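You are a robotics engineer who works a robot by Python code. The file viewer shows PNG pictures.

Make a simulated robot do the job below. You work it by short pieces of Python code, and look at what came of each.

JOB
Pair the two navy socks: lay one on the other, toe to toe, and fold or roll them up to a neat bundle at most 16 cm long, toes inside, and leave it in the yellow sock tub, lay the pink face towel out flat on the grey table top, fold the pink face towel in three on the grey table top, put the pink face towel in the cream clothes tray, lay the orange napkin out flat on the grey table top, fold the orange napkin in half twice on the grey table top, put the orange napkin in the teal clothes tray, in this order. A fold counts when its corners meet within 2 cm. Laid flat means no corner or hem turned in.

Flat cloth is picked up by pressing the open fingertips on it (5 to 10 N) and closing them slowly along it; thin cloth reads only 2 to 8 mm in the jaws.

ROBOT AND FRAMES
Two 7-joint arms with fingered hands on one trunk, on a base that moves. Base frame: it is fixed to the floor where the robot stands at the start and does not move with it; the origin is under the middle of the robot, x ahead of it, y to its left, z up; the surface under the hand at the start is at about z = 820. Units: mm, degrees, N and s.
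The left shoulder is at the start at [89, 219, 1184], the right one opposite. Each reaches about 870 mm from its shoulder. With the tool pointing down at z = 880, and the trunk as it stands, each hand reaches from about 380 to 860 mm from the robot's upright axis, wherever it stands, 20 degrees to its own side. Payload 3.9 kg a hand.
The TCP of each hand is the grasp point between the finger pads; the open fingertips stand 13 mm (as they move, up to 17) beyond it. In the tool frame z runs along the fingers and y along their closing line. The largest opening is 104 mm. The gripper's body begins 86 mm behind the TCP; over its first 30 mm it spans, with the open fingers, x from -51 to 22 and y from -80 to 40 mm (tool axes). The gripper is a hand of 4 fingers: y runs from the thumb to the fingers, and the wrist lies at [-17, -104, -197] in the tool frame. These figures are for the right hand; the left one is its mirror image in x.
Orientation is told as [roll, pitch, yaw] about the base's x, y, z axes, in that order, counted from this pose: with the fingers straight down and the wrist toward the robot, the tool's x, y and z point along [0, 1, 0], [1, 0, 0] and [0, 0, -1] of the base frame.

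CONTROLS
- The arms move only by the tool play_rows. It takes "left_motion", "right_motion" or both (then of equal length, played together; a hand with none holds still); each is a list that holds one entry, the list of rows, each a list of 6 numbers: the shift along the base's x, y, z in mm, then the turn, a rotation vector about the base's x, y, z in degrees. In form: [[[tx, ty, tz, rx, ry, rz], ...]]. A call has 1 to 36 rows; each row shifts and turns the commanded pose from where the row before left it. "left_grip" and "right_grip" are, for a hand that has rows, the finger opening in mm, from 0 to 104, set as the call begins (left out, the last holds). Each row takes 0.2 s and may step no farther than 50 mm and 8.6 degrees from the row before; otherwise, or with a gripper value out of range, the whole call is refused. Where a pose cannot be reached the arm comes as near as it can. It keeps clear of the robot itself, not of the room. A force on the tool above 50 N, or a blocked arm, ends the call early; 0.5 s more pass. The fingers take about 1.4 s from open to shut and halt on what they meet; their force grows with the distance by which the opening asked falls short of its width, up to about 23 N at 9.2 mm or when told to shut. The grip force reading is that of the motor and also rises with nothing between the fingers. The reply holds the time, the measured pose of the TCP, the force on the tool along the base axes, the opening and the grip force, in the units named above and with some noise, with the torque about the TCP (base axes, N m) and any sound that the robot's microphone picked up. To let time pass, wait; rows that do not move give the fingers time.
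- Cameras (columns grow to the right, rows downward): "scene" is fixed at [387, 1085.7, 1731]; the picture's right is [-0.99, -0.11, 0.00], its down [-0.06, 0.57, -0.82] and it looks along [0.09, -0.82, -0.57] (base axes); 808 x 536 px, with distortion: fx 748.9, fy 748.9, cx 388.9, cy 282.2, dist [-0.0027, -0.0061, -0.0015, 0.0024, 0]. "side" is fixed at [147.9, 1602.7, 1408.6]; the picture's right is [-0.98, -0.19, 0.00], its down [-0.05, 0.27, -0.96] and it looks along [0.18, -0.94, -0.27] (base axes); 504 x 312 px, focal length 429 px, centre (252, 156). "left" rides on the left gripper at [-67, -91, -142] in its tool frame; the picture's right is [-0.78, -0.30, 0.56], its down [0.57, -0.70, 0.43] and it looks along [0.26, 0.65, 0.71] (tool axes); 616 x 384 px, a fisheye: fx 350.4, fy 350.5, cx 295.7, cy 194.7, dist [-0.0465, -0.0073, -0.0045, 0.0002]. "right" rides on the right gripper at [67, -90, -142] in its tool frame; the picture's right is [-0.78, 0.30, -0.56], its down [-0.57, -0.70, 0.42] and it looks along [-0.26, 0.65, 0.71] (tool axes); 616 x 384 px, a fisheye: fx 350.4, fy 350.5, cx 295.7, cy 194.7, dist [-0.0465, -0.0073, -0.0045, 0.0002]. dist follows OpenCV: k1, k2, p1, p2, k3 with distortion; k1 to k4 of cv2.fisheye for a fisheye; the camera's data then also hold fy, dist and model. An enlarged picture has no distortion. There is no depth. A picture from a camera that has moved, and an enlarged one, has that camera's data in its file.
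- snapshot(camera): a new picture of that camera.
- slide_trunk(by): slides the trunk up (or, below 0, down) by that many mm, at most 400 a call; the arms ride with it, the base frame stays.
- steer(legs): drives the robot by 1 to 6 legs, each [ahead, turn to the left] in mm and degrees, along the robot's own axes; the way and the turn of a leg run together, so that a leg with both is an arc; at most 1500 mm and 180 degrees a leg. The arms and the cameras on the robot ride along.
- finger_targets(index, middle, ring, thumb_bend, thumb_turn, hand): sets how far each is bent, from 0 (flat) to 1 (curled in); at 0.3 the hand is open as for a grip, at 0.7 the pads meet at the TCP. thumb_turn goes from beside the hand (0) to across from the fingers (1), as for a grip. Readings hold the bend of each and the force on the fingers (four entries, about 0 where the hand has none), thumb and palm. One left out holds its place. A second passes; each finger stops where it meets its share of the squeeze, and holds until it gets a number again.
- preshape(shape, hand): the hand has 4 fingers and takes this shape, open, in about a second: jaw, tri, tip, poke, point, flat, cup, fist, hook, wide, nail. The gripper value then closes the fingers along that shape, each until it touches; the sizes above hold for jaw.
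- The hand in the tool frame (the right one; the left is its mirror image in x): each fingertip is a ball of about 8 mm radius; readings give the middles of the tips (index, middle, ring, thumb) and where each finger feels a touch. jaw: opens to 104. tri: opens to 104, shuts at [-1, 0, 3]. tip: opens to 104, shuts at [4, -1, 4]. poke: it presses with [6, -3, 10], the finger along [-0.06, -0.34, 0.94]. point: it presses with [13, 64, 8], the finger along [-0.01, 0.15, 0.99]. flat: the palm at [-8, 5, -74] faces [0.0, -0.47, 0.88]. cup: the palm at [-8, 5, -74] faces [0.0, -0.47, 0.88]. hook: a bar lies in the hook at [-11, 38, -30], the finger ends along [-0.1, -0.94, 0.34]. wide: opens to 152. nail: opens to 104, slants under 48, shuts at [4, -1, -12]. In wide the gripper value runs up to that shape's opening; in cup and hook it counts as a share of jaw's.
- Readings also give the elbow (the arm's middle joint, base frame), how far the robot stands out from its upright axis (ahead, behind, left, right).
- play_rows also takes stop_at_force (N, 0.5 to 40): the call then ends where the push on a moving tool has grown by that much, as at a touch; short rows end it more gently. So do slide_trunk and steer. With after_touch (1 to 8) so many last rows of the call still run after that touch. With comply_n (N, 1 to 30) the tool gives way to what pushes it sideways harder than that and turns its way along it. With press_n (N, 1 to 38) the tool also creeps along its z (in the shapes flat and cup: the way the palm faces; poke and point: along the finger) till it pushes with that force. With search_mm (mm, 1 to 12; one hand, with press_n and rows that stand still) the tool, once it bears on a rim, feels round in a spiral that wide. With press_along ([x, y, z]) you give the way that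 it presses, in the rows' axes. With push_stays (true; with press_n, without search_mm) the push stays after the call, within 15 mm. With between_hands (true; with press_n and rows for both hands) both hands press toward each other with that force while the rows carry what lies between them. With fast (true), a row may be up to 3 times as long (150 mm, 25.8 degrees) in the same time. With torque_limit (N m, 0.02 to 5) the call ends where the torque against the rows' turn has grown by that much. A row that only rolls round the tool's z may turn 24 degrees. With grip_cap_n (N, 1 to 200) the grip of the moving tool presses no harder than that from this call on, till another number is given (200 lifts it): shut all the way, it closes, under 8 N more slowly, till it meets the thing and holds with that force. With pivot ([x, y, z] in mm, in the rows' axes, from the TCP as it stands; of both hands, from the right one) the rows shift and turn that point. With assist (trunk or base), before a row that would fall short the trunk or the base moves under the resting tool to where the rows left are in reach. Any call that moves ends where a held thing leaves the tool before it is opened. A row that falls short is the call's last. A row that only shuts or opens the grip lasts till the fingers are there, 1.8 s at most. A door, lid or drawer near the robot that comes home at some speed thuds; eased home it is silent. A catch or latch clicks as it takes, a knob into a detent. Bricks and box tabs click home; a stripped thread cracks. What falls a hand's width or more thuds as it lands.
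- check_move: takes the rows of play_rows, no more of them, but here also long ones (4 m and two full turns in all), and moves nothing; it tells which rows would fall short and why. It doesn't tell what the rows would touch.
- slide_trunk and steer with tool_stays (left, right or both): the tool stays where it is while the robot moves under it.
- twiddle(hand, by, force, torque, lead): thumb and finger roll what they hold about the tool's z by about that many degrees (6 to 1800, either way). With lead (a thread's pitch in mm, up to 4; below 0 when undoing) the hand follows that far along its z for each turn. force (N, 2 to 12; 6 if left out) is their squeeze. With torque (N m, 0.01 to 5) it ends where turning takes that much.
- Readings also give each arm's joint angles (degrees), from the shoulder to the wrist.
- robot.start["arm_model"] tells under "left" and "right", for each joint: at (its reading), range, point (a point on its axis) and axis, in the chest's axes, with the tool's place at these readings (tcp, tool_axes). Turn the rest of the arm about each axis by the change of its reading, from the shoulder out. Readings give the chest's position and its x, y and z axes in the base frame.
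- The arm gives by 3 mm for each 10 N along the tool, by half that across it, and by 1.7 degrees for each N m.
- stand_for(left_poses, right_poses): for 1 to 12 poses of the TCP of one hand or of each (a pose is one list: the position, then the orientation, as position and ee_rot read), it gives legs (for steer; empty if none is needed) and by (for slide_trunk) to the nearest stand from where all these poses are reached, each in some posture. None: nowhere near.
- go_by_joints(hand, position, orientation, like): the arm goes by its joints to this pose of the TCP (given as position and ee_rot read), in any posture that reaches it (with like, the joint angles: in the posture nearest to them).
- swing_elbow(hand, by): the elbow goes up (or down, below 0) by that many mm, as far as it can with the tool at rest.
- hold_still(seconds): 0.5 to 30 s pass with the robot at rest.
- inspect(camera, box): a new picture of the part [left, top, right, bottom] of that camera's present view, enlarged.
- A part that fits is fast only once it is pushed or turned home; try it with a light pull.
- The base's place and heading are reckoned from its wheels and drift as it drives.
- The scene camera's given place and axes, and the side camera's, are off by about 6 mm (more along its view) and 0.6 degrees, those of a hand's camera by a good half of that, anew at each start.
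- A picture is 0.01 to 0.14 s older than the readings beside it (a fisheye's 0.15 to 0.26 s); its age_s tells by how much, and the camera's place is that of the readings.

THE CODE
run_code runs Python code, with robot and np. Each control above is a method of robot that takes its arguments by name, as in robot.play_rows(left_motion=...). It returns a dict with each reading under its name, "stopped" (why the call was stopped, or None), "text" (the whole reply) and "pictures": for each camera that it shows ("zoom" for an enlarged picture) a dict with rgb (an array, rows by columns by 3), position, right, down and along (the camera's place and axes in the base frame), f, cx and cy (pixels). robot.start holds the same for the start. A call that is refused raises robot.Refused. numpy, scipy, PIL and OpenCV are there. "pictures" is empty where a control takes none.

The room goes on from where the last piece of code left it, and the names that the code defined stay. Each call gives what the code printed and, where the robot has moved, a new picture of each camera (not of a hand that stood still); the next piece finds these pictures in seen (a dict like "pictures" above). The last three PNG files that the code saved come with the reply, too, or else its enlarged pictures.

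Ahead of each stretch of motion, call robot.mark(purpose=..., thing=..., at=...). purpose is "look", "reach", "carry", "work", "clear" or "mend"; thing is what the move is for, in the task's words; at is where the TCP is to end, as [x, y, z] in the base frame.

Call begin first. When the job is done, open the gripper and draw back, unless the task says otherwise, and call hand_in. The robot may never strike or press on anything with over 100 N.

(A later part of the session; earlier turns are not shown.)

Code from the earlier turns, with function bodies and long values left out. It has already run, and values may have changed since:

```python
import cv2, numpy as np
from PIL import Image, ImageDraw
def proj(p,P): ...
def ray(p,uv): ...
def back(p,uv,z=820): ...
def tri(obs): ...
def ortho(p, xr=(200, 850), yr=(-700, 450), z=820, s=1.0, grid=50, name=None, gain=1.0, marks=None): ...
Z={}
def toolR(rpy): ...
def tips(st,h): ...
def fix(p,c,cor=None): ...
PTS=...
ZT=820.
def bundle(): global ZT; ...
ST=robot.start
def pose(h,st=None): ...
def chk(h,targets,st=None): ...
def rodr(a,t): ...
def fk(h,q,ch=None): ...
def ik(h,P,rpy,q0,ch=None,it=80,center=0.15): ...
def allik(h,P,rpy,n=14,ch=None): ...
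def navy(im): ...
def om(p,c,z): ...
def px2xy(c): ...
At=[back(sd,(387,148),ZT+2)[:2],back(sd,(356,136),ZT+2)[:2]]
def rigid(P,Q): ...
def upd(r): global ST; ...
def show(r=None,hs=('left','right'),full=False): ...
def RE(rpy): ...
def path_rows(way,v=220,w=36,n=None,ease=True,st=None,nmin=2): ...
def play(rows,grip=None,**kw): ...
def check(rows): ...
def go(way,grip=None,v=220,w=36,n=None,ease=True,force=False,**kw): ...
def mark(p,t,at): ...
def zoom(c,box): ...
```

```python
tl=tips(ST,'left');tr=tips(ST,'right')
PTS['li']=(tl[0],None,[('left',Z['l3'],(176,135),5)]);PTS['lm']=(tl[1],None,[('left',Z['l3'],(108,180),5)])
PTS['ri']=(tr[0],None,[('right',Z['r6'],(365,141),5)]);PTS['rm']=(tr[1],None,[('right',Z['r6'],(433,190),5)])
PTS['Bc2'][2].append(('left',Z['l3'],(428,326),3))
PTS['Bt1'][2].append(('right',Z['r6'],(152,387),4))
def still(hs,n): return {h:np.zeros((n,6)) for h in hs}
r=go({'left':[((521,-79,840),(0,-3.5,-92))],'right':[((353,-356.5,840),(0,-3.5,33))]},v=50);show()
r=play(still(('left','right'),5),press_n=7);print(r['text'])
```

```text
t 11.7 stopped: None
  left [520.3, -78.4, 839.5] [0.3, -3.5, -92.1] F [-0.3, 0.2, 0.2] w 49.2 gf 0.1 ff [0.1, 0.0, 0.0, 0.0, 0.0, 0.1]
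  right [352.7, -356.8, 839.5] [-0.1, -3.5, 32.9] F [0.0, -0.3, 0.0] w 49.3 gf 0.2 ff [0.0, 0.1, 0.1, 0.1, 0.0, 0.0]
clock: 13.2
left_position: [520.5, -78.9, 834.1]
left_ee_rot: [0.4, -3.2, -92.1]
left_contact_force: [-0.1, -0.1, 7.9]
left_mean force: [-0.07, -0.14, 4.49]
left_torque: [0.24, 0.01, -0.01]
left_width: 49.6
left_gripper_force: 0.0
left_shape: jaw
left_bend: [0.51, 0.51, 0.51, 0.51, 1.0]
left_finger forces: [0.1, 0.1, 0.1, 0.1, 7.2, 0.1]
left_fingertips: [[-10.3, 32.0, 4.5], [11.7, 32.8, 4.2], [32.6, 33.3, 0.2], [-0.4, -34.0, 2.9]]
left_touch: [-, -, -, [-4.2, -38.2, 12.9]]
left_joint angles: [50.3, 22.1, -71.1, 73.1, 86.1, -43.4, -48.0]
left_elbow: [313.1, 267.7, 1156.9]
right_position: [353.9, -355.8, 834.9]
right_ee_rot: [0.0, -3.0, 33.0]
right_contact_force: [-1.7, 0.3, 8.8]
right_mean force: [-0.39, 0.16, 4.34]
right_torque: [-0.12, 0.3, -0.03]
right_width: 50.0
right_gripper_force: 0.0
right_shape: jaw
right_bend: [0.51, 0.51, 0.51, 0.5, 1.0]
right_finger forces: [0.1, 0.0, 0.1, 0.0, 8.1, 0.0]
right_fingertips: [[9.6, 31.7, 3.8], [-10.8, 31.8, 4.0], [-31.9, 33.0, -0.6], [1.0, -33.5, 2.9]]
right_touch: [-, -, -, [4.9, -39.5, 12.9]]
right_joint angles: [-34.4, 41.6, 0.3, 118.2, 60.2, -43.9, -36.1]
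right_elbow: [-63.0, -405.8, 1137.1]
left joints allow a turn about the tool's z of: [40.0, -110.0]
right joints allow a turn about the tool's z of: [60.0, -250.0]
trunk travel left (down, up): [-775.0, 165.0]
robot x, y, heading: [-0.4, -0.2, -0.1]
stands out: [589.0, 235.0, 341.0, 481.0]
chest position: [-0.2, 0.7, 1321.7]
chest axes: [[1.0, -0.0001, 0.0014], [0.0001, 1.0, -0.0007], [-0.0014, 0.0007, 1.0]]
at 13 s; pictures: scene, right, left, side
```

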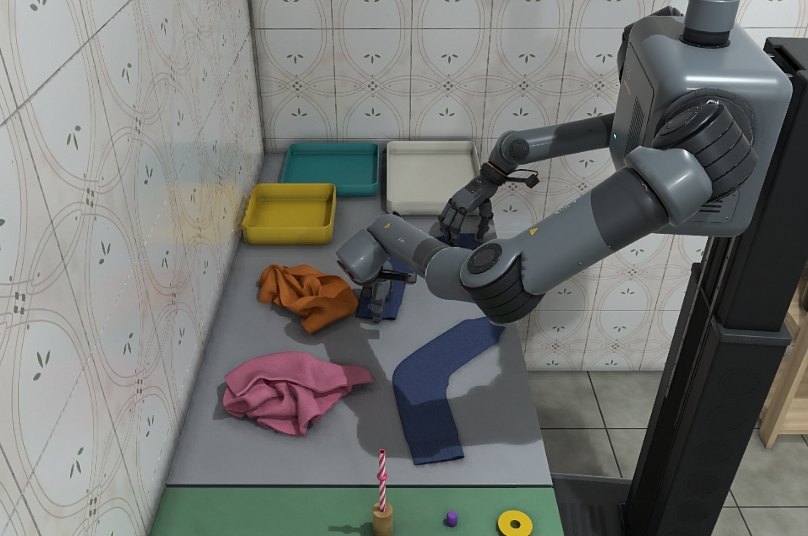

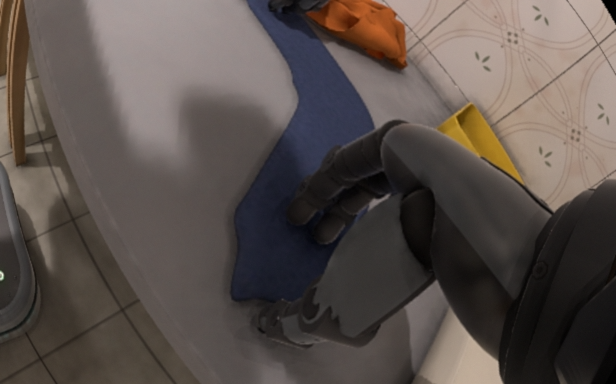

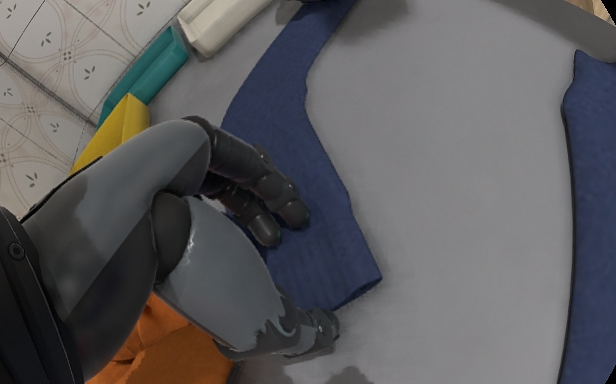

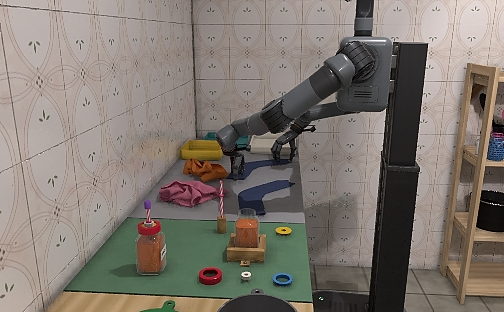

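```python
def tiltrows(h,deg,n=3):
    ax=toolR(ST[h+'_ee_rot'])[:,0]
    return np.tile(np.concatenate([[0,0,0],ax*deg/n]),(n,1))
rows={h:np.vstack([tiltrows(h,2.7,2),np.zeros((3,6))]) for h in('left','right')}
r=play(rows,press_n=7);show(full=True);print(r.get('left_touch'),r.get('right_touch'))
```

```text
t 14.7 stopped: None
  left [520.5, -81.4, 834.0] [0.4, -1.3, -92.0] F [0.7, -0.3, 7.7] w 49.7 gf 0.1 ff [0.1, 0.0, 0.0, 0.0, 1.4, 0.1]
     q [51.1, 21.6, -72.3, 72.9, 84.2, -43.9, -45.4] elbow [318.9, 268.0, 1158.6] tips [[-10.4, 33.0, 3.5], [11.7, 32.8, 4.2], [32.6, 33.3, 0.2], [-0.4, -34.0, 2.9]]
  right [353.1, -356.7, 832.7] [-0.3, -1.0, 33.3] F [-1.2, 0.0, 7.4] w 49.8 gf 0.0 ff [0.0, 0.1, 0.0, 0.1, 2.6, 0.0]
     q [-33.4, 42.0, -0.7, 118.2, 57.6, -45.5, -34.0] elbow [-59.2, -407.3, 1134.8] tips [[9.6, 31.7, 3.8], [-10.8, 31.8, 4.0], [-31.9, 33.0, -0.6], [-0.9, -34.0, 3.5]]
[None, None, None, [-4.1, -37.9, 12.8]] [None, None, None, [2.4, -37.3, 12.9]]
at 15 s; pictures: scene, side
```

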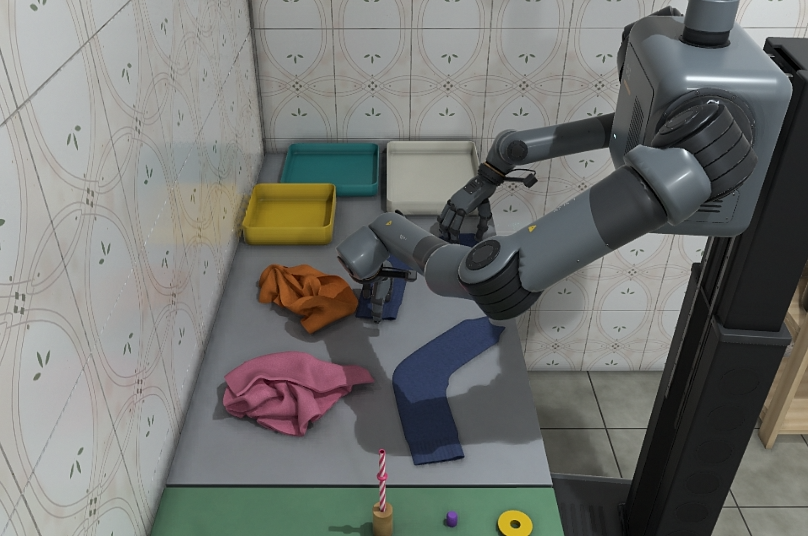

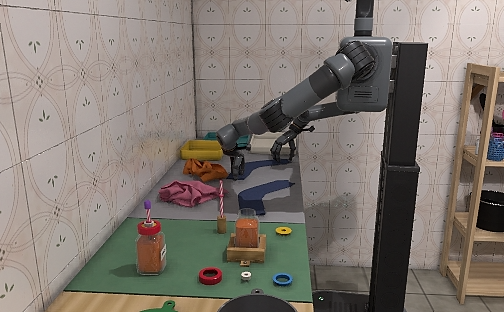

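```python
def ydir(h):
    y=toolR(ST[h+'_ee_rot'])[:,1].copy();y[2]=0;return y/np.linalg.norm(y)
def pinch(hs,steps,comp=1.0,press=7,verbose=True):
    w={h:ST[h+'_width'] for h in hs}
    for s in steps:
        rows={}
        for h in hs:
            c=comp[h] if isinstance(comp,dict) else comp
            d=ydir(h)*c*(w[h]-max(s,4))/2;w[h]=max(s,4)
            rows[h]=np.tile(np.concatenate([d/2,[0,0,0]]),(2,1))
            if s==0: rows[h]=np.vstack([rows[h],np.zeros((2,6))])
        r=play(rows,grip={h:s for h in hs},press_n=press)
        if verbose: show(hs=hs)
        if r['stopped']: break
mark('work','navy sock',[520,-104,834])
pinch(('left','right'),[34,18,0]);show(full=True)
```

```text
t 15.6 stopped: None
  left [519.9, -87.1, 833.4] [0.2, -1.1, -92.0] F [0.2, 1.4, 6.2] w 36.3 gf 17.0 ff [0.0, 0.0, 0.0, 0.0, 2.7, 0.0]
  right [360.1, -351.6, 833.2] [-0.3, -1.0, 33.3] F [-0.8, -0.8, 8.0] w 38.8 gf 13.8 ff [0.1, 0.1, 0.1, 0.0, 4.4, 0.0]
t 16.6 stopped: None
  left [518.8, -93.5, 832.0] [0.2, -1.2, -92.0] F [-0.1, 0.2, 7.5] w 14.4 gf 5.1 ff [0.0, 0.0, 0.0, 0.1, 0.0, 0.0]
  right [365.8, -348.2, 832.1] [-0.3, -1.0, 33.2] F [0.2, 0.1, 7.2] w 14.0 gf 6.8 ff [0.0, 0.0, 0.0, 0.0, 0.0, 0.0]
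t 17.9 stopped: None
  left [519.8, -101.1, 832.9] [0.4, -1.2, -92.0] F [0.3, 1.0, 7.8] w 4.6 gf 22.9 ff [0.0, 0.0, 0.0, 0.0, 0.0, 0.0]
  right [372.6, -343.5, 832.3] [-0.4, -1.0, 33.4] F [-0.9, 0.3, 8.8] w 3.3 gf 22.9 ff [0.0, 0.0, 0.0, 0.0, 0.1, 0.0]
t 17.9 stopped: None
  left [519.8, -101.1, 832.9] [0.4, -1.2, -92.0] F [0.3, 1.0, 7.8] w 4.6 gf 22.9 ff [0.0, 0.0, 0.0, 0.0, 0.0, 0.0]
     q [52.0, 17.8, -72.6, 69.6, 83.3, -43.7, -44.4] elbow [316.7, 243.1, 1157.4] tips [[-7.4, 6.8, 2.7], [11.7, 6.5, 3.0], [29.6, 5.5, 1.3], [0.3, -7.3, 0.2]]
  right [372.6, -343.5, 832.3] [-0.4, -1.0, 33.4] F [-0.9, 0.3, 8.8] w 3.3 gf 22.9 ff [0.0, 0.0, 0.0, 0.0, 0.1, 0.0]
     q [-29.8, 40.9, -3.2, 117.0, 54.2, -46.4, -31.0] elbow [-46.0, -402.9, 1121.4] tips [[6.8, 2.6, 2.2], [-11.6, 6.6, 1.6], [-30.1, 3.3, 1.2], [0.3, -1.2, -0.2]]
at 18 s; pictures: scene, right, left, side
```

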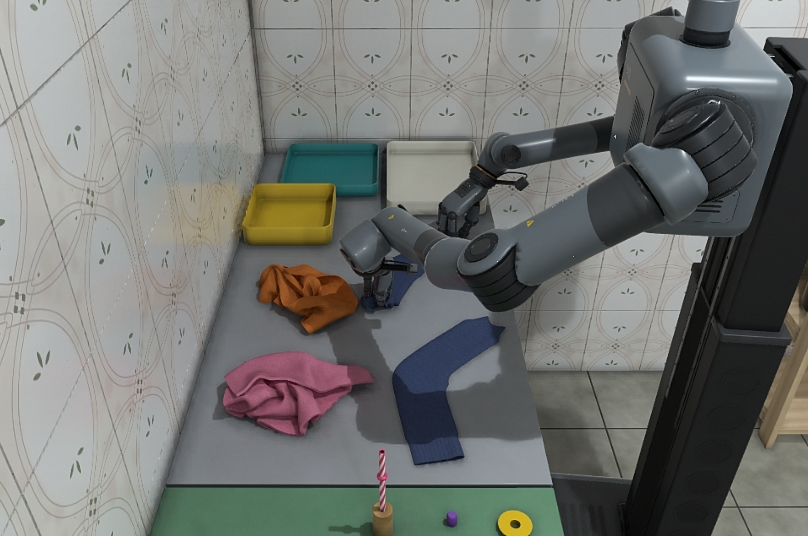

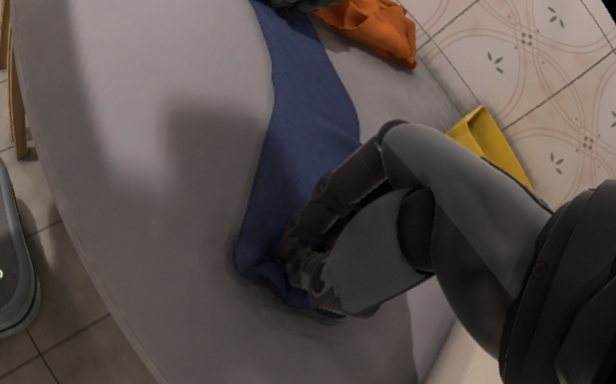

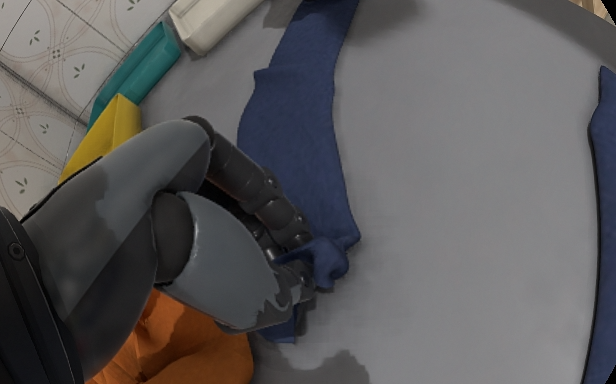

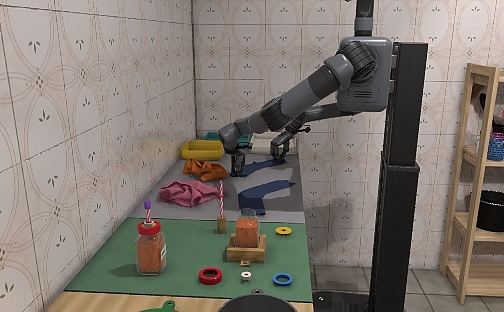

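```python
a=zoom('left',[200,0,420,370]);b=zoom('right',[190,0,400,350]);c=zoom('scene',[330,200,520,340])
ortho(fix(a,'left'),z=823,name='o_l.png',xr=(250,650),yr=(-450,50),s=1.6)
Image.fromarray(a['rgb']).save('a.png');Image.fromarray(b['rgb']).save('b.png')
```

```text
at 18 s; pictures: o_l.png, a.png, b.png
```

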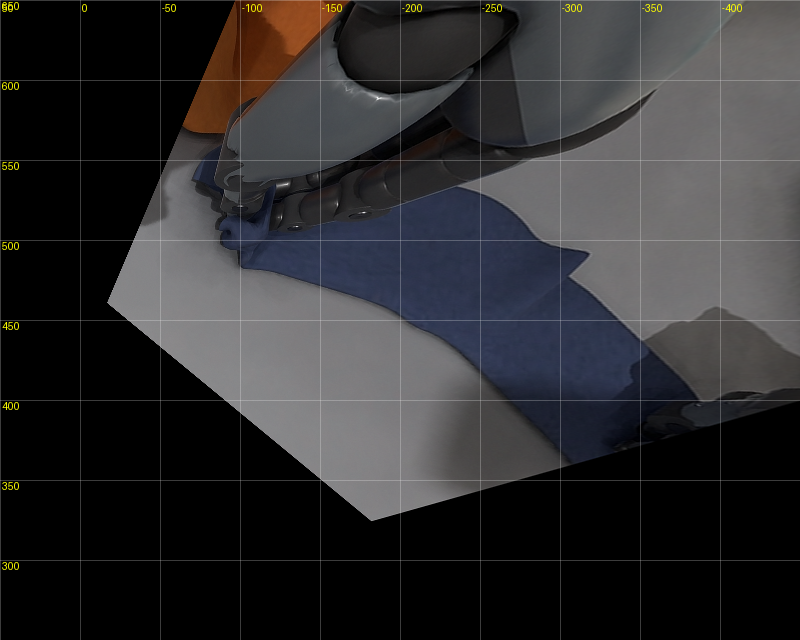

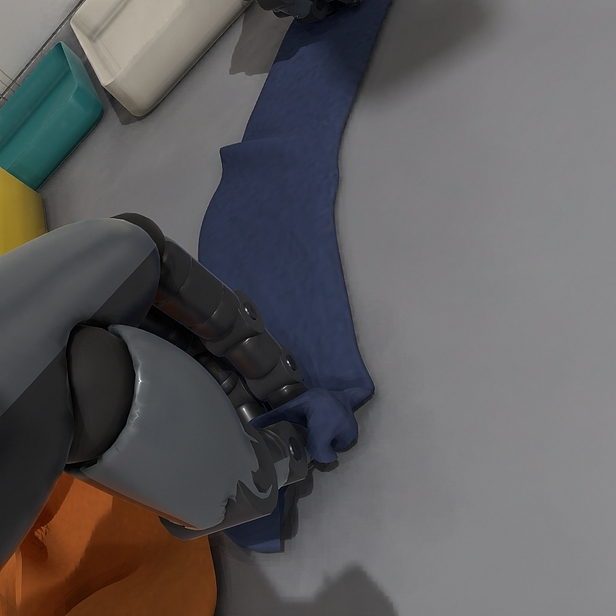

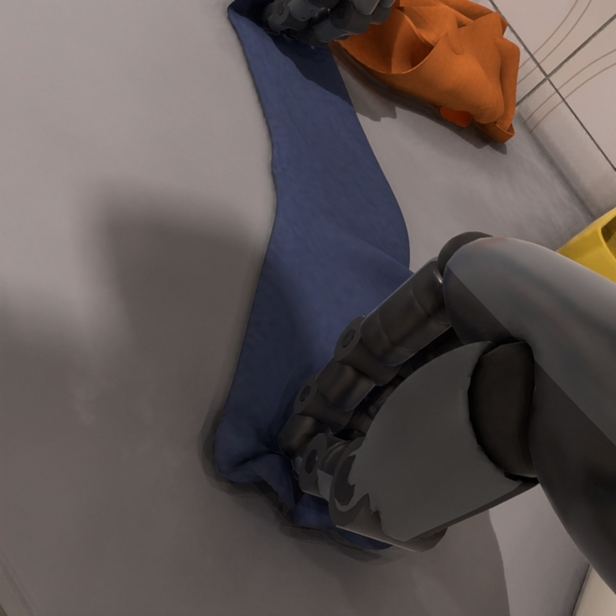

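```python
bundle()
sd=fix(Z['d1'],'side');r5=fix(Z['r5'],'right')
At=[tri([(sd,(387,148)),(r5,(202,312))])[0],tri([(sd,(356,136)),(r5,(335,378))])[0]];print(At)
def PP(n): 
    k,dz,obs=PTS[n];return tri([(fix(o[1],o[0]),o[2]) for o in obs])[0]
Bp=np.array([PP(n)[:2] for n in('Bc1','Bc2','Bt1','Bt2')]);Ap=np.array([PP('Ac1')[:2],PP('Ac2')[:2],At[0][:2],At[1][:2]])
RBA,tBA,aBA=rigid(Bp,Ap);print(aBA,Ap,Bp@RBA.T+tBA-Ap)
fB={'left':np.array([519.3,-114.4]),'right':np.array([379.9,-339.1])};off={'left':6.6,'right':4.6}
yawB={'left':-92,'right':33.3}
way={};TA={}
nA=np.array([0.97,-0.24]);nB=RBA.T@nA
for h in fB:
    ya=yawB[h]+aBA;d=np.array([np.cos(np.radians(ya)),np.sin(np.radians(ya))])
    A=RBA@fB[h]+tBA-off[h]*d;TA[h]=A
    db=np.array([np.cos(np.radians(yawB[h])),np.sin(np.radians(yawB[h]))]);B=fB[h]-(off[h]-2)*db
    f=lambda xy,z,y:((xy[0],xy[1],z),(0,-1,y))
    way[h]=[f(B+15*nB,885,yawB[h]),f((B+A+115*nA)/2+15*nB,948,yawB[h]+aBA/2),f(A+115*nA+2*d,938,ya),f(A+72*nA+2*d,893,ya),f(A+25*nA+d,853,ya),f(A,841,ya)]
print(TA)
rows=path_rows(way,v=170);print(len(rows['left']),check(rows))
```

```text
Bc1 [564.5 -54.9 824.6] [('right', [-0.3, -0.5]), ('left', [0.4, -0.5]), ('scene', [1.1, -0.7]), ('side', [-0.2, -0.2]), ('right', [0.5, -0.4])]
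Bc2 [484.6 -51.8 825.9] [('right', [0.1, 0.2]), ('left', [-0.2, 0.1]), ('scene', [1.6, 0.7]), ('side', [0.3, 0.9]), ('left', [-1.2, 0.5])]
Ac1 [421.2 306.7 825. ] [('left', [-0.7, -0.4]), ('scene', [1.2, -0.7])]
Ac2 [344.6 284.8 826.2] [('left', [0.8, 0.1]), ('scene', [-1.2, 1.6]), ('side', [0.2, 0.0])]
Bt1 [ 312.6 -354.   824.1] [('scene', [-0.3, -1.0]), ('side', [1.4, -0.1]), ('right', [0.7, 0.3]), ('right', [-1.0, -1.4])]
Bt2 [ 334.4 -391.   824.8] [('scene', [-1.1, 1.3]), ('side', [-1.4, -0.4]), ('right', [-0.7, 0.7])]
Tc [504.9 139.9 840.4] [('scene', [0.2, 0.7]), ('side', [-0.0, -0.3]), ('left', [0.3, -0.5]), ('right', [-1.1, -1.0])]
straw [458.8 430.3 987.8] [('scene', [0.1, -0.0]), ('side', [-0.3, 0.1])]
ring [ 662.1  110.2 1094.6] [('scene', [-2.7, -2.4])]
mid [ 662.    86.6 1090.3] [('scene', [-4.5, -1.4])]
idx [ 660.8   64.6 1092.1] [('scene', [-5.0, 0.0])]
thumb [ 541.3   75.8 1094.1] [('scene', [7.4, -3.4])]
li [ 509.5 -113.6  845.3] [('left', [1.2, 2.2])]
lm [ 531.4 -115.2  845.5] [('left', [-2.1, 3.7])]
ri [ 374.6 -331.2  845.9] [('right', [1.1, 1.1])]
rm [ 385.8 -348.2  845.7] [('right', [-0.1, 0.4])]
scene [0.84, 1.07, -10.09, -0.66, 0.42, -0.16]
side [0.41, 0.28, -1.05, 0.01, 0.28, -0.13]
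left [-0.78, 1.34, 3.05, 0.22, -0.04, -0.43]
right [-1.38, -1.14, -6.02, 0.43, -0.35, 0.18]
ZT 822.4140697917993 cost 16.46573036149384
[array([274.4, -51.4, 824.6]), array([306.5, -80.5, 824.4])]
17.883241109208253 [[421.2 306.4]
 [344.6 285.1]
 [274.4 -51.4]
 [306.5 -80.5]] [[ 0.6  2.1]
 [ 0.4  1.8]
 [-0.1 -2.2]
 [-0.9 -1.7]]
{'left': array([395.3, 244.2]), 'right': array([330.5, -22.4])}
21 (True, 'every row is in reach\nleft fingertips at the last pose, as now bent (base frame): [[390.0, 235.0, 834.0], [408.0, 239.0, 834.0], [425.0, 247.0, 836.0], [393.0, 250.0, 836.0]]\nright fingertips at the last pose, as now bent (base frame): [[326.0, -16.0, 834.0], [342.0, -25.0, 834.0], [355.0, -39.0, 835.0], [329.0, -23.0, 837.0]]')
at 18 s; pictures: scene, side
```

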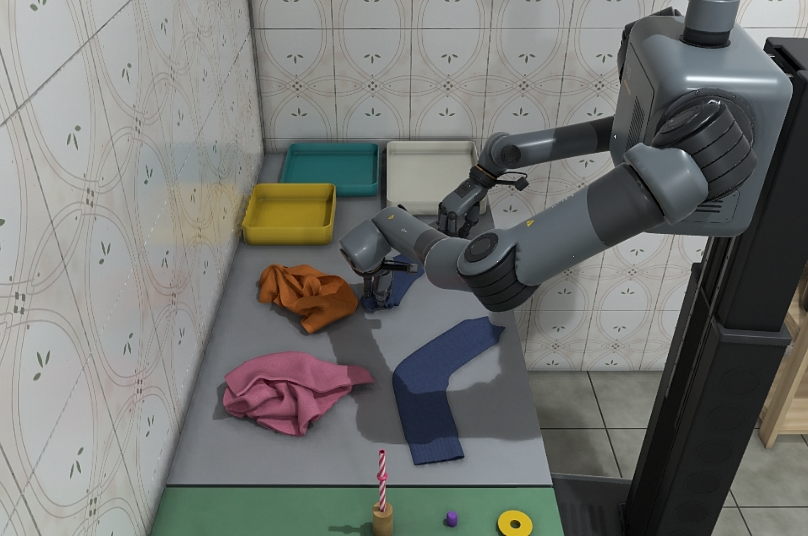

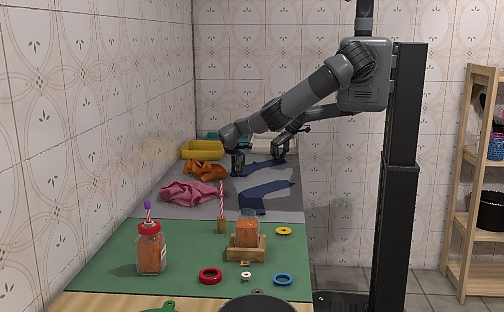

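```python
ZT_prior=(820,0.7)
mark('carry','navy sock',[*TA['left'],839])
r=go({h:way[h][:3] for h in way},v=190);show(full=True)
a=zoom('scene',[330,260,540,480]);b=zoom('side',[190,120,320,230])
```

```text
t 19.1 stopped: stopped in row 4 (right hand): the held thing left the tool; the commanded pose is now the measured one
  left [529.8, -117.5, 870.1] [0.2, -0.8, -91.5] F [0.1, 0.3, 0.5] w 2.4 gf 22.8 ff [0.0, 0.0, 0.0, 0.1, 0.0, 0.0]
     q [54.8, 18.2, -70.8, 72.5, 81.9, -46.7, -39.4] elbow [329.1, 247.6, 1170.6] tips [[-6.0, 5.8, 3.0], [11.7, 6.5, 3.0], [29.7, 1.9, 0.7], [0.3, -7.3, 0.2]]
  right [385.8, -347.7, 870.1] [-0.3, -0.8, 33.0] F [0.2, 0.1, 0.2] w 0.2 gf 22.9 ff [0.0, 0.1, 0.0, 0.0, 0.0, 0.0]
     q [-29.4, 43.7, 0.0, 121.4, 55.5, -50.4, -26.7] elbow [-41.5, -417.2, 1130.8] tips [[7.0, 1.8, 3.2], [-11.3, 1.4, 1.8], [-30.1, 2.8, -0.6], [-0.8, 1.0, -0.6]]
at 19 s; pictures: scene, right, left, side, 053_zoom.png, 054_zoom.png
```

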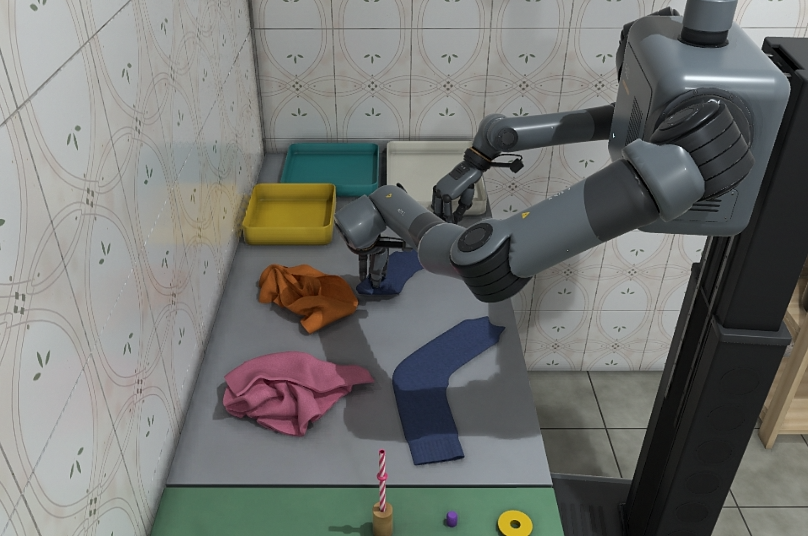

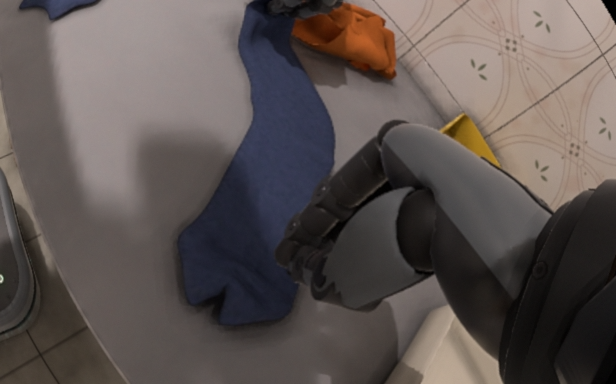

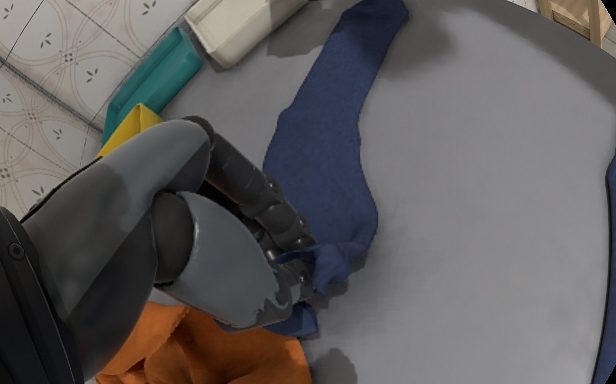

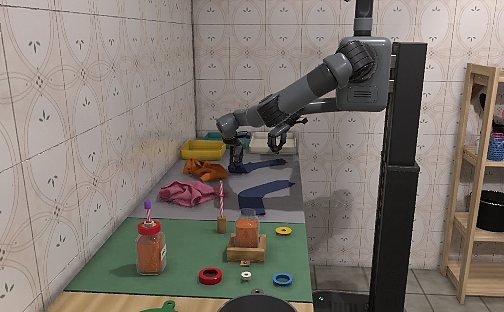

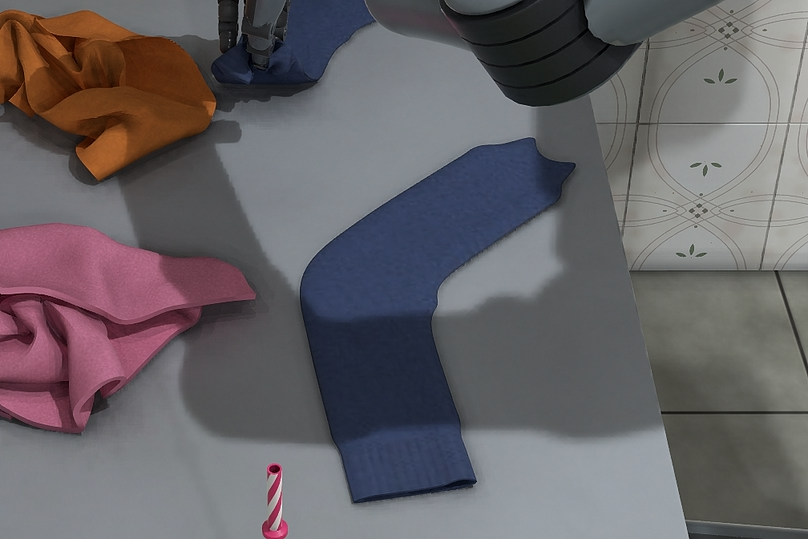

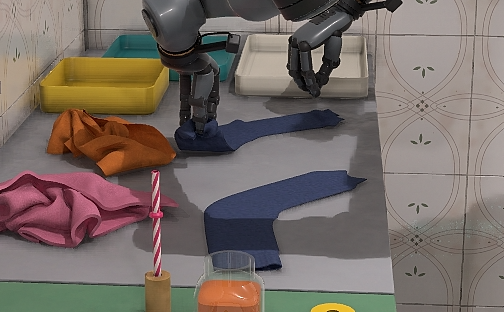

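```python
a=zoom('right',[150,150,380,360]);b=zoom('left',[220,180,420,370])
c=zoom('right',[120,0,400,360])
ortho(fix(c,'right'),z=823,name='o_r.png',xr=(270,620),yr=(-450,-20),s=2,marks=list(tips(ST,'right')))
Image.fromarray(np.clip(a['rgb']*1.7,0,255).astype(np.uint8)).save('a.png');Image.fromarray(b['rgb']).save('b.png')
```

```text
at 19 s; pictures: o_r.png, a.png, b.png
```

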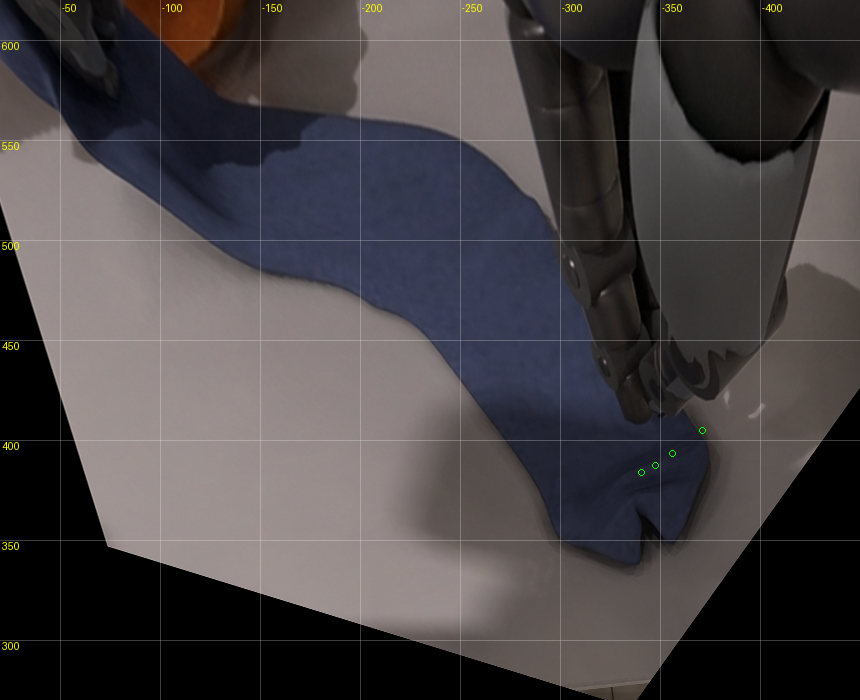

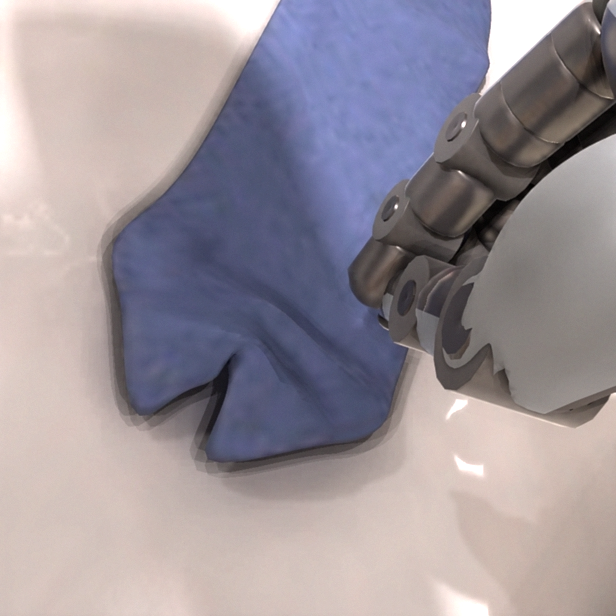

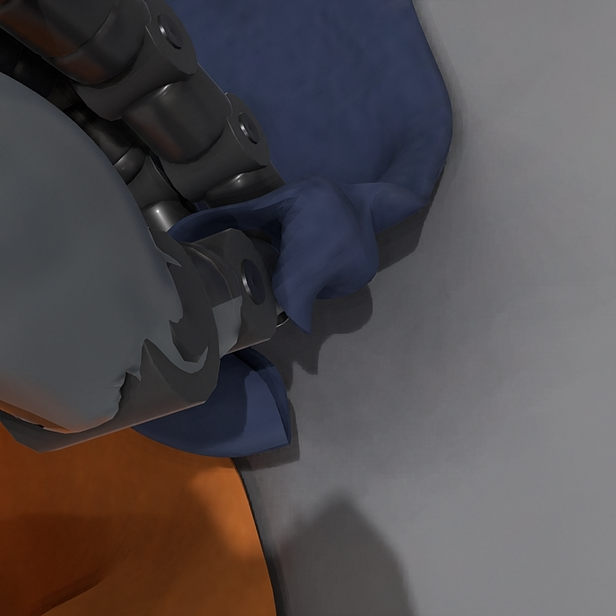

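```python
mark('mend','navy sock',[397,-316,836])
r=go({'right':[((393,-322,862),(0,0,35)),((396,-316,841),(0,0,35))]},grip={'right':62},n=5)
r=play(still(('right',),4),press_n=7);show(hs=('right',),full=True);print(tips(ST,'right'),r.get('right_touch'))
fR=tips(ST,'right')
a=zoom('right',[150,130,400,370])
```

```text
t 21.7 stopped: None
  right [396.3, -316.7, 832.9] [0.1, 0.2, 35.4] F [-0.9, 0.0, 6.5] w 62.3 gf 0.0 ff [0.0, 0.1, 0.1, 0.1, 0.0, 0.1]
     q [-23.9, 41.2, -7.7, 116.1, 50.8, -49.0, -26.6] elbow [-18.7, -404.9, 1114.4] tips [[9.8, 37.8, 4.1], [-10.4, 38.4, 4.3], [-32.8, 37.5, 0.3], [0.3, -40.2, 3.0]]
[[ 421.4 -286.8  828.7]
 [ 433.6 -302.9  828.4]
 [ 445.9 -321.7  832.4]
 [ 363.3 -339.7  830. ]] None
at 22 s; pictures: scene, right, side, 062_zoom.png
```

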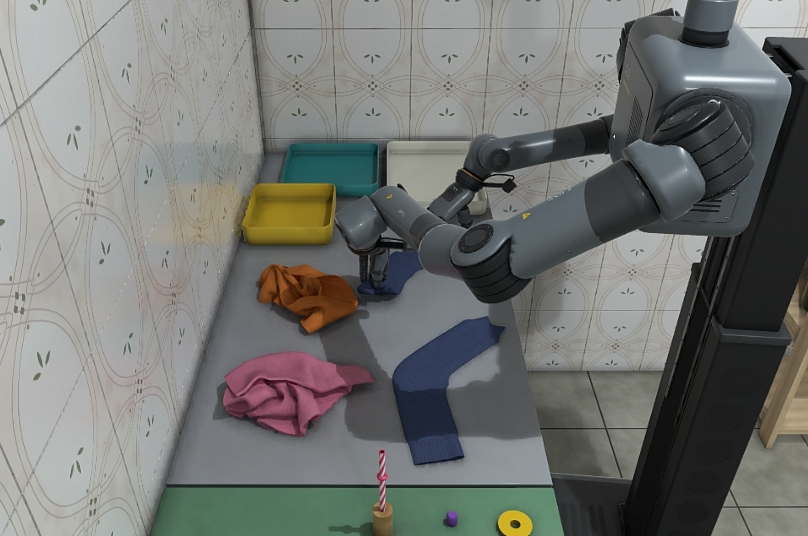

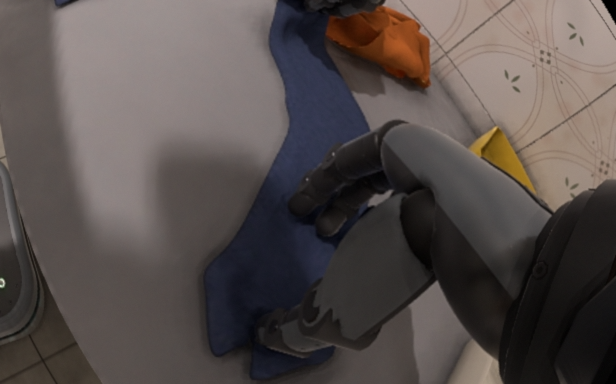

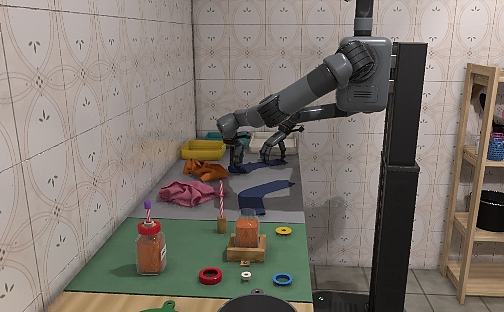

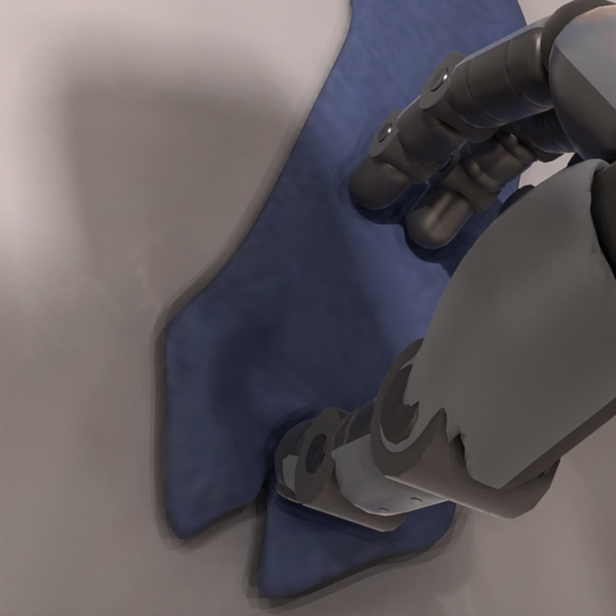

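```python
zs=[]
for s in (48,33,18,0):
    pinch(('right',),[s],comp=1.0);zs.append(zoom('right',[170,130,400,360])['rgb'])
def sheet(ims,name,cols=2,g=1.0):
    ims=[np.clip(255*(i/255.)**(1/g),0,255).astype(np.uint8) for i in ims]
    H=max(i.shape[0] for i in ims);W=max(i.shape[1] for i in ims);R=(len(ims)+cols-1)//cols
    o=np.zeros((H*R,W*cols,3),np.uint8)
    for k,i in enumerate(ims): o[k//cols*H:k//cols*H+i.shape[0],k%cols*W:k%cols*W+i.shape[1]]=i
    Image.fromarray(o).save(name)
sheet(zs,'a.png',g=1.5);show(hs=('right',),full=True)
```

```text
t 22.6 stopped: None
  right [401.5, -312.6, 833.2] [0.2, 0.2, 35.4] F [-0.7, -0.2, 4.8] w 42.0 gf 11.8 ff [0.1, 0.1, 0.0, 0.0, 0.0, 0.0]
t 23.6 stopped: None
  right [406.1, -308.5, 833.4] [0.1, -0.1, 35.4] F [-0.1, 0.3, 6.6] w 26.4 gf 0.7 ff [0.0, 0.1, 0.0, 0.0, 0.0, 0.1]
t 24.6 stopped: None
  right [410.2, -306.9, 832.6] [0.3, -0.1, 35.3] F [0.8, 0.8, 4.0] w 15.4 gf 4.3 ff [0.1, 0.0, 0.0, 0.0, 0.1, 0.1]
t 25.9 stopped: None
  right [414.4, -304.5, 832.4] [0.2, 0.0, 35.3] F [-3.0, -1.0, 8.8] w 10.0 gf 22.9 ff [0.0, 0.0, 0.1, 0.0, 0.0, 0.0]
t 25.9 stopped: None
  right [414.4, -304.5, 832.4] [0.2, 0.0, 35.3] F [-3.0, -1.0, 8.8] w 10.0 gf 22.9 ff [0.0, 0.0, 0.1, 0.0, 0.0, 0.0]
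     q [-20.4, 39.9, -9.9, 114.3, 48.5, -49.6, -24.8] elbow [-4.7, -403.6, 1106.2] tips [[8.1, 8.9, 2.9], [-11.3, 10.9, 3.2], [-30.0, 7.2, -0.8], [0.6, -7.6, 1.2]]
at 26 s; pictures: scene, right, side, a.png
```

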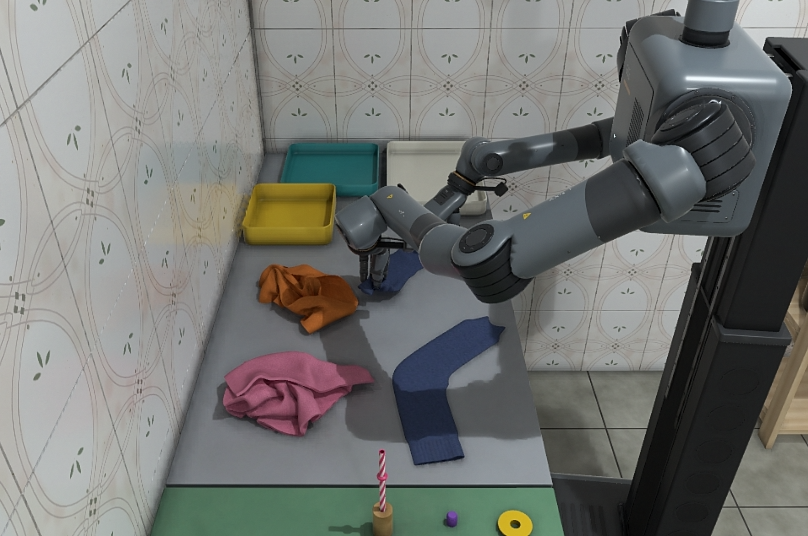

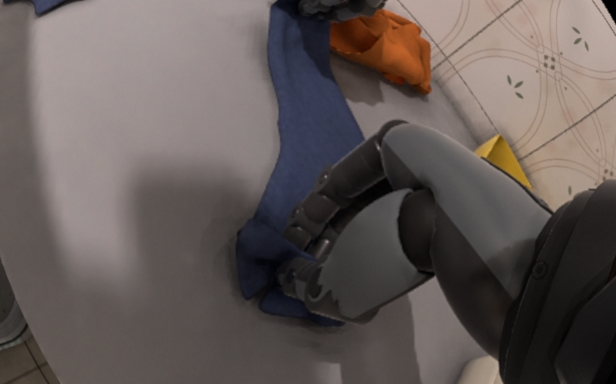

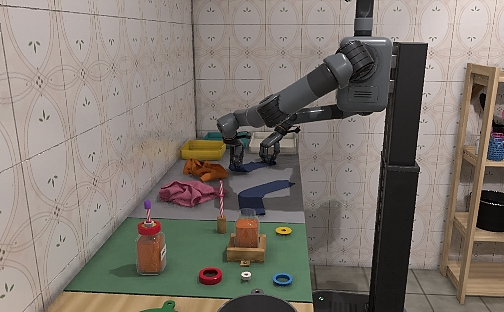

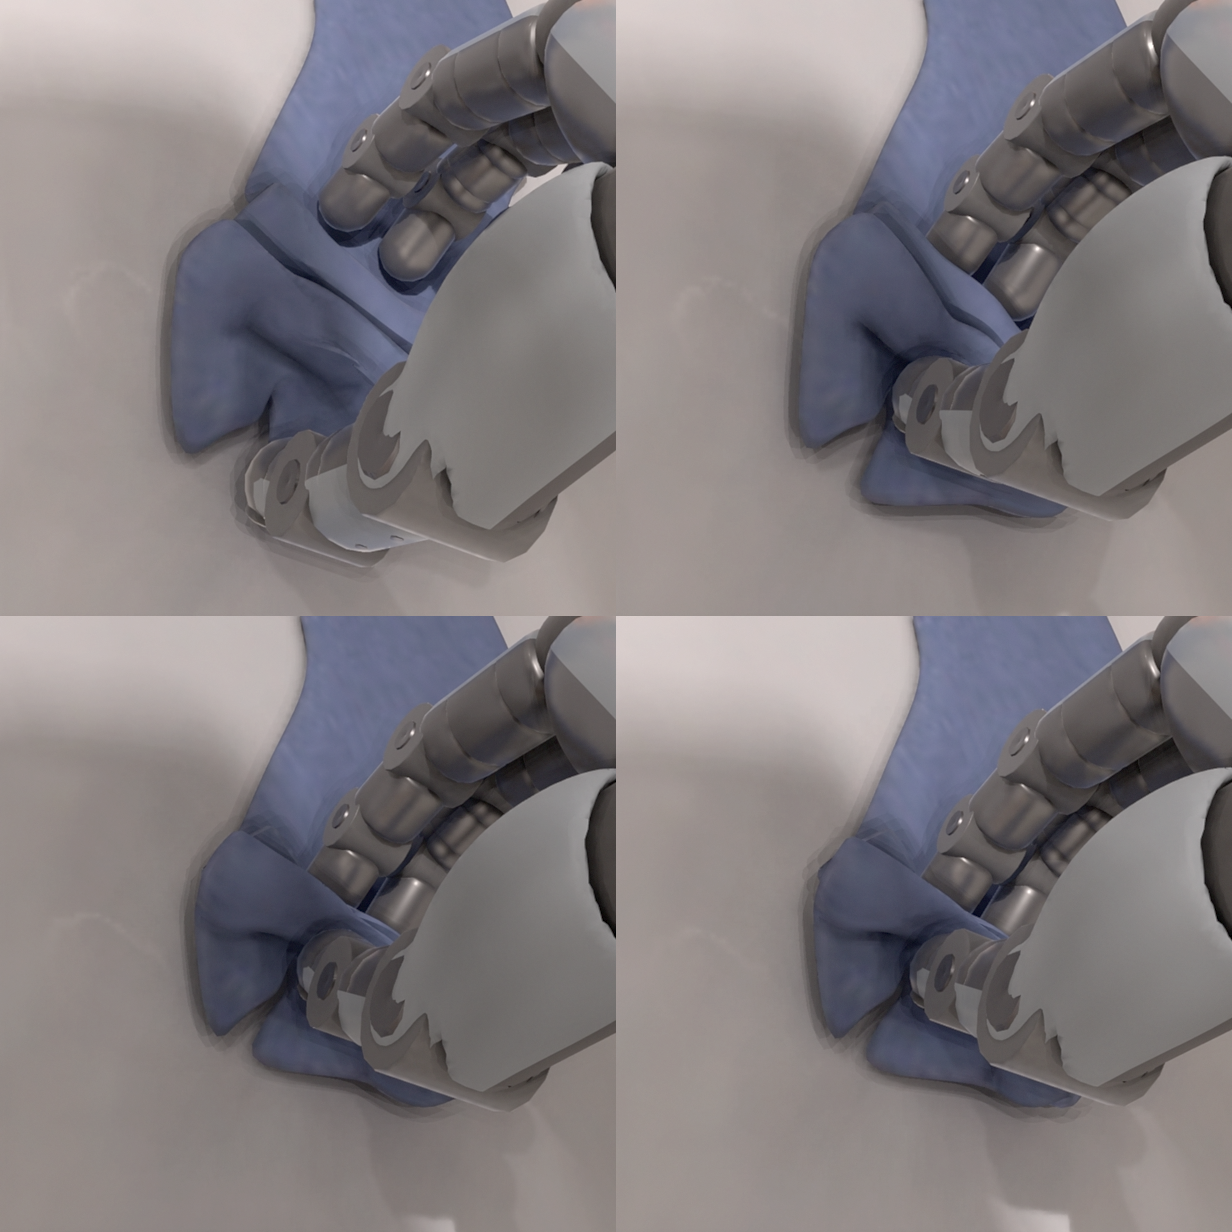

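```python
fB={'left':np.array([519.3,-114.4]),'right':np.array([420.5,-309.])};off={'left':6.6,'right':9.9}
yawB={'left':-92,'right':34.5}
chord=RBA@(fB['right']-fB['left']);chord/=np.linalg.norm(chord);nA=np.array([-chord[1],chord[0]]);print(nA);nB=RBA.T@nA
way={};TA={}
for h in fB:
    ya=yawB[h]+aBA;d=np.array([np.cos(np.radians(ya)),np.sin(np.radians(ya))])
    A=RBA@fB[h]+tBA-off[h]*d;TA[h]=A
    db=np.array([np.cos(np.radians(yawB[h])),np.sin(np.radians(yawB[h]))]);B=fB[h]-(off[h]-4)*db
    f=lambda xy,z,y:((xy[0],xy[1],z),(0,-.5,y))
    way[h]=[f(B+15*nB,885,yawB[h]),f((B+A+105*nA)/2+15*nB,942,yawB[h]+aBA/2),f(A+105*nA+3*d,932,ya),f(A+66*nA+3*d,889,ya),f(A+24*nA+2*d,853,ya),f(A,839,ya)]
print(TA)
mark('carry','navy sock',[*TA['left'],839])
r=go({h:way[h][:3] for h in way},v=170);show(full=True)
a=zoom('scene',[330,260,540,480]);b=zoom('side',[190,120,320,230])
```

```text
[ 1.  -0.2]
{'left': array([395.3, 244.2]), 'right': array([356.8,  14.4])}
t 29.6 stopped: None
  left [501.1, 225.5, 930.3] [0.2, -0.5, -74.0] F [0.3, -0.4, 0.2] w 0.0 gf 23.1 ff [0.0, 0.1, 0.0, 0.0, 0.0, 0.0]
     q [33.9, 73.6, -54.7, 108.7, 99.4, -43.9, -47.3] elbow [193.7, 480.9, 1258.1] tips [[-6.7, 6.1, 4.2], [10.3, 7.2, 3.3], [29.7, -0.1, 1.4], [0.1, -6.2, 1.9]]
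  right [461.6, 0.3, 927.9] [0.1, -0.5, 52.3] F [0.3, 0.5, -0.1] w 6.3 gf 23.1 ff [0.0, 0.1, 0.0, 0.0, 0.1, 0.0]
     q [9.8, 22.2, -42.0, 116.0, 24.4, -68.8, -0.5] elbow [146.6, -311.5, 1054.2] tips [[8.1, 8.9, 2.9], [-10.3, 10.2, 3.7], [-30.1, 5.1, -0.4], [0.6, -7.6, 1.2]]
at 30 s; pictures: scene, right, left, side, 075_zoom.png, 076_zoom.png
```

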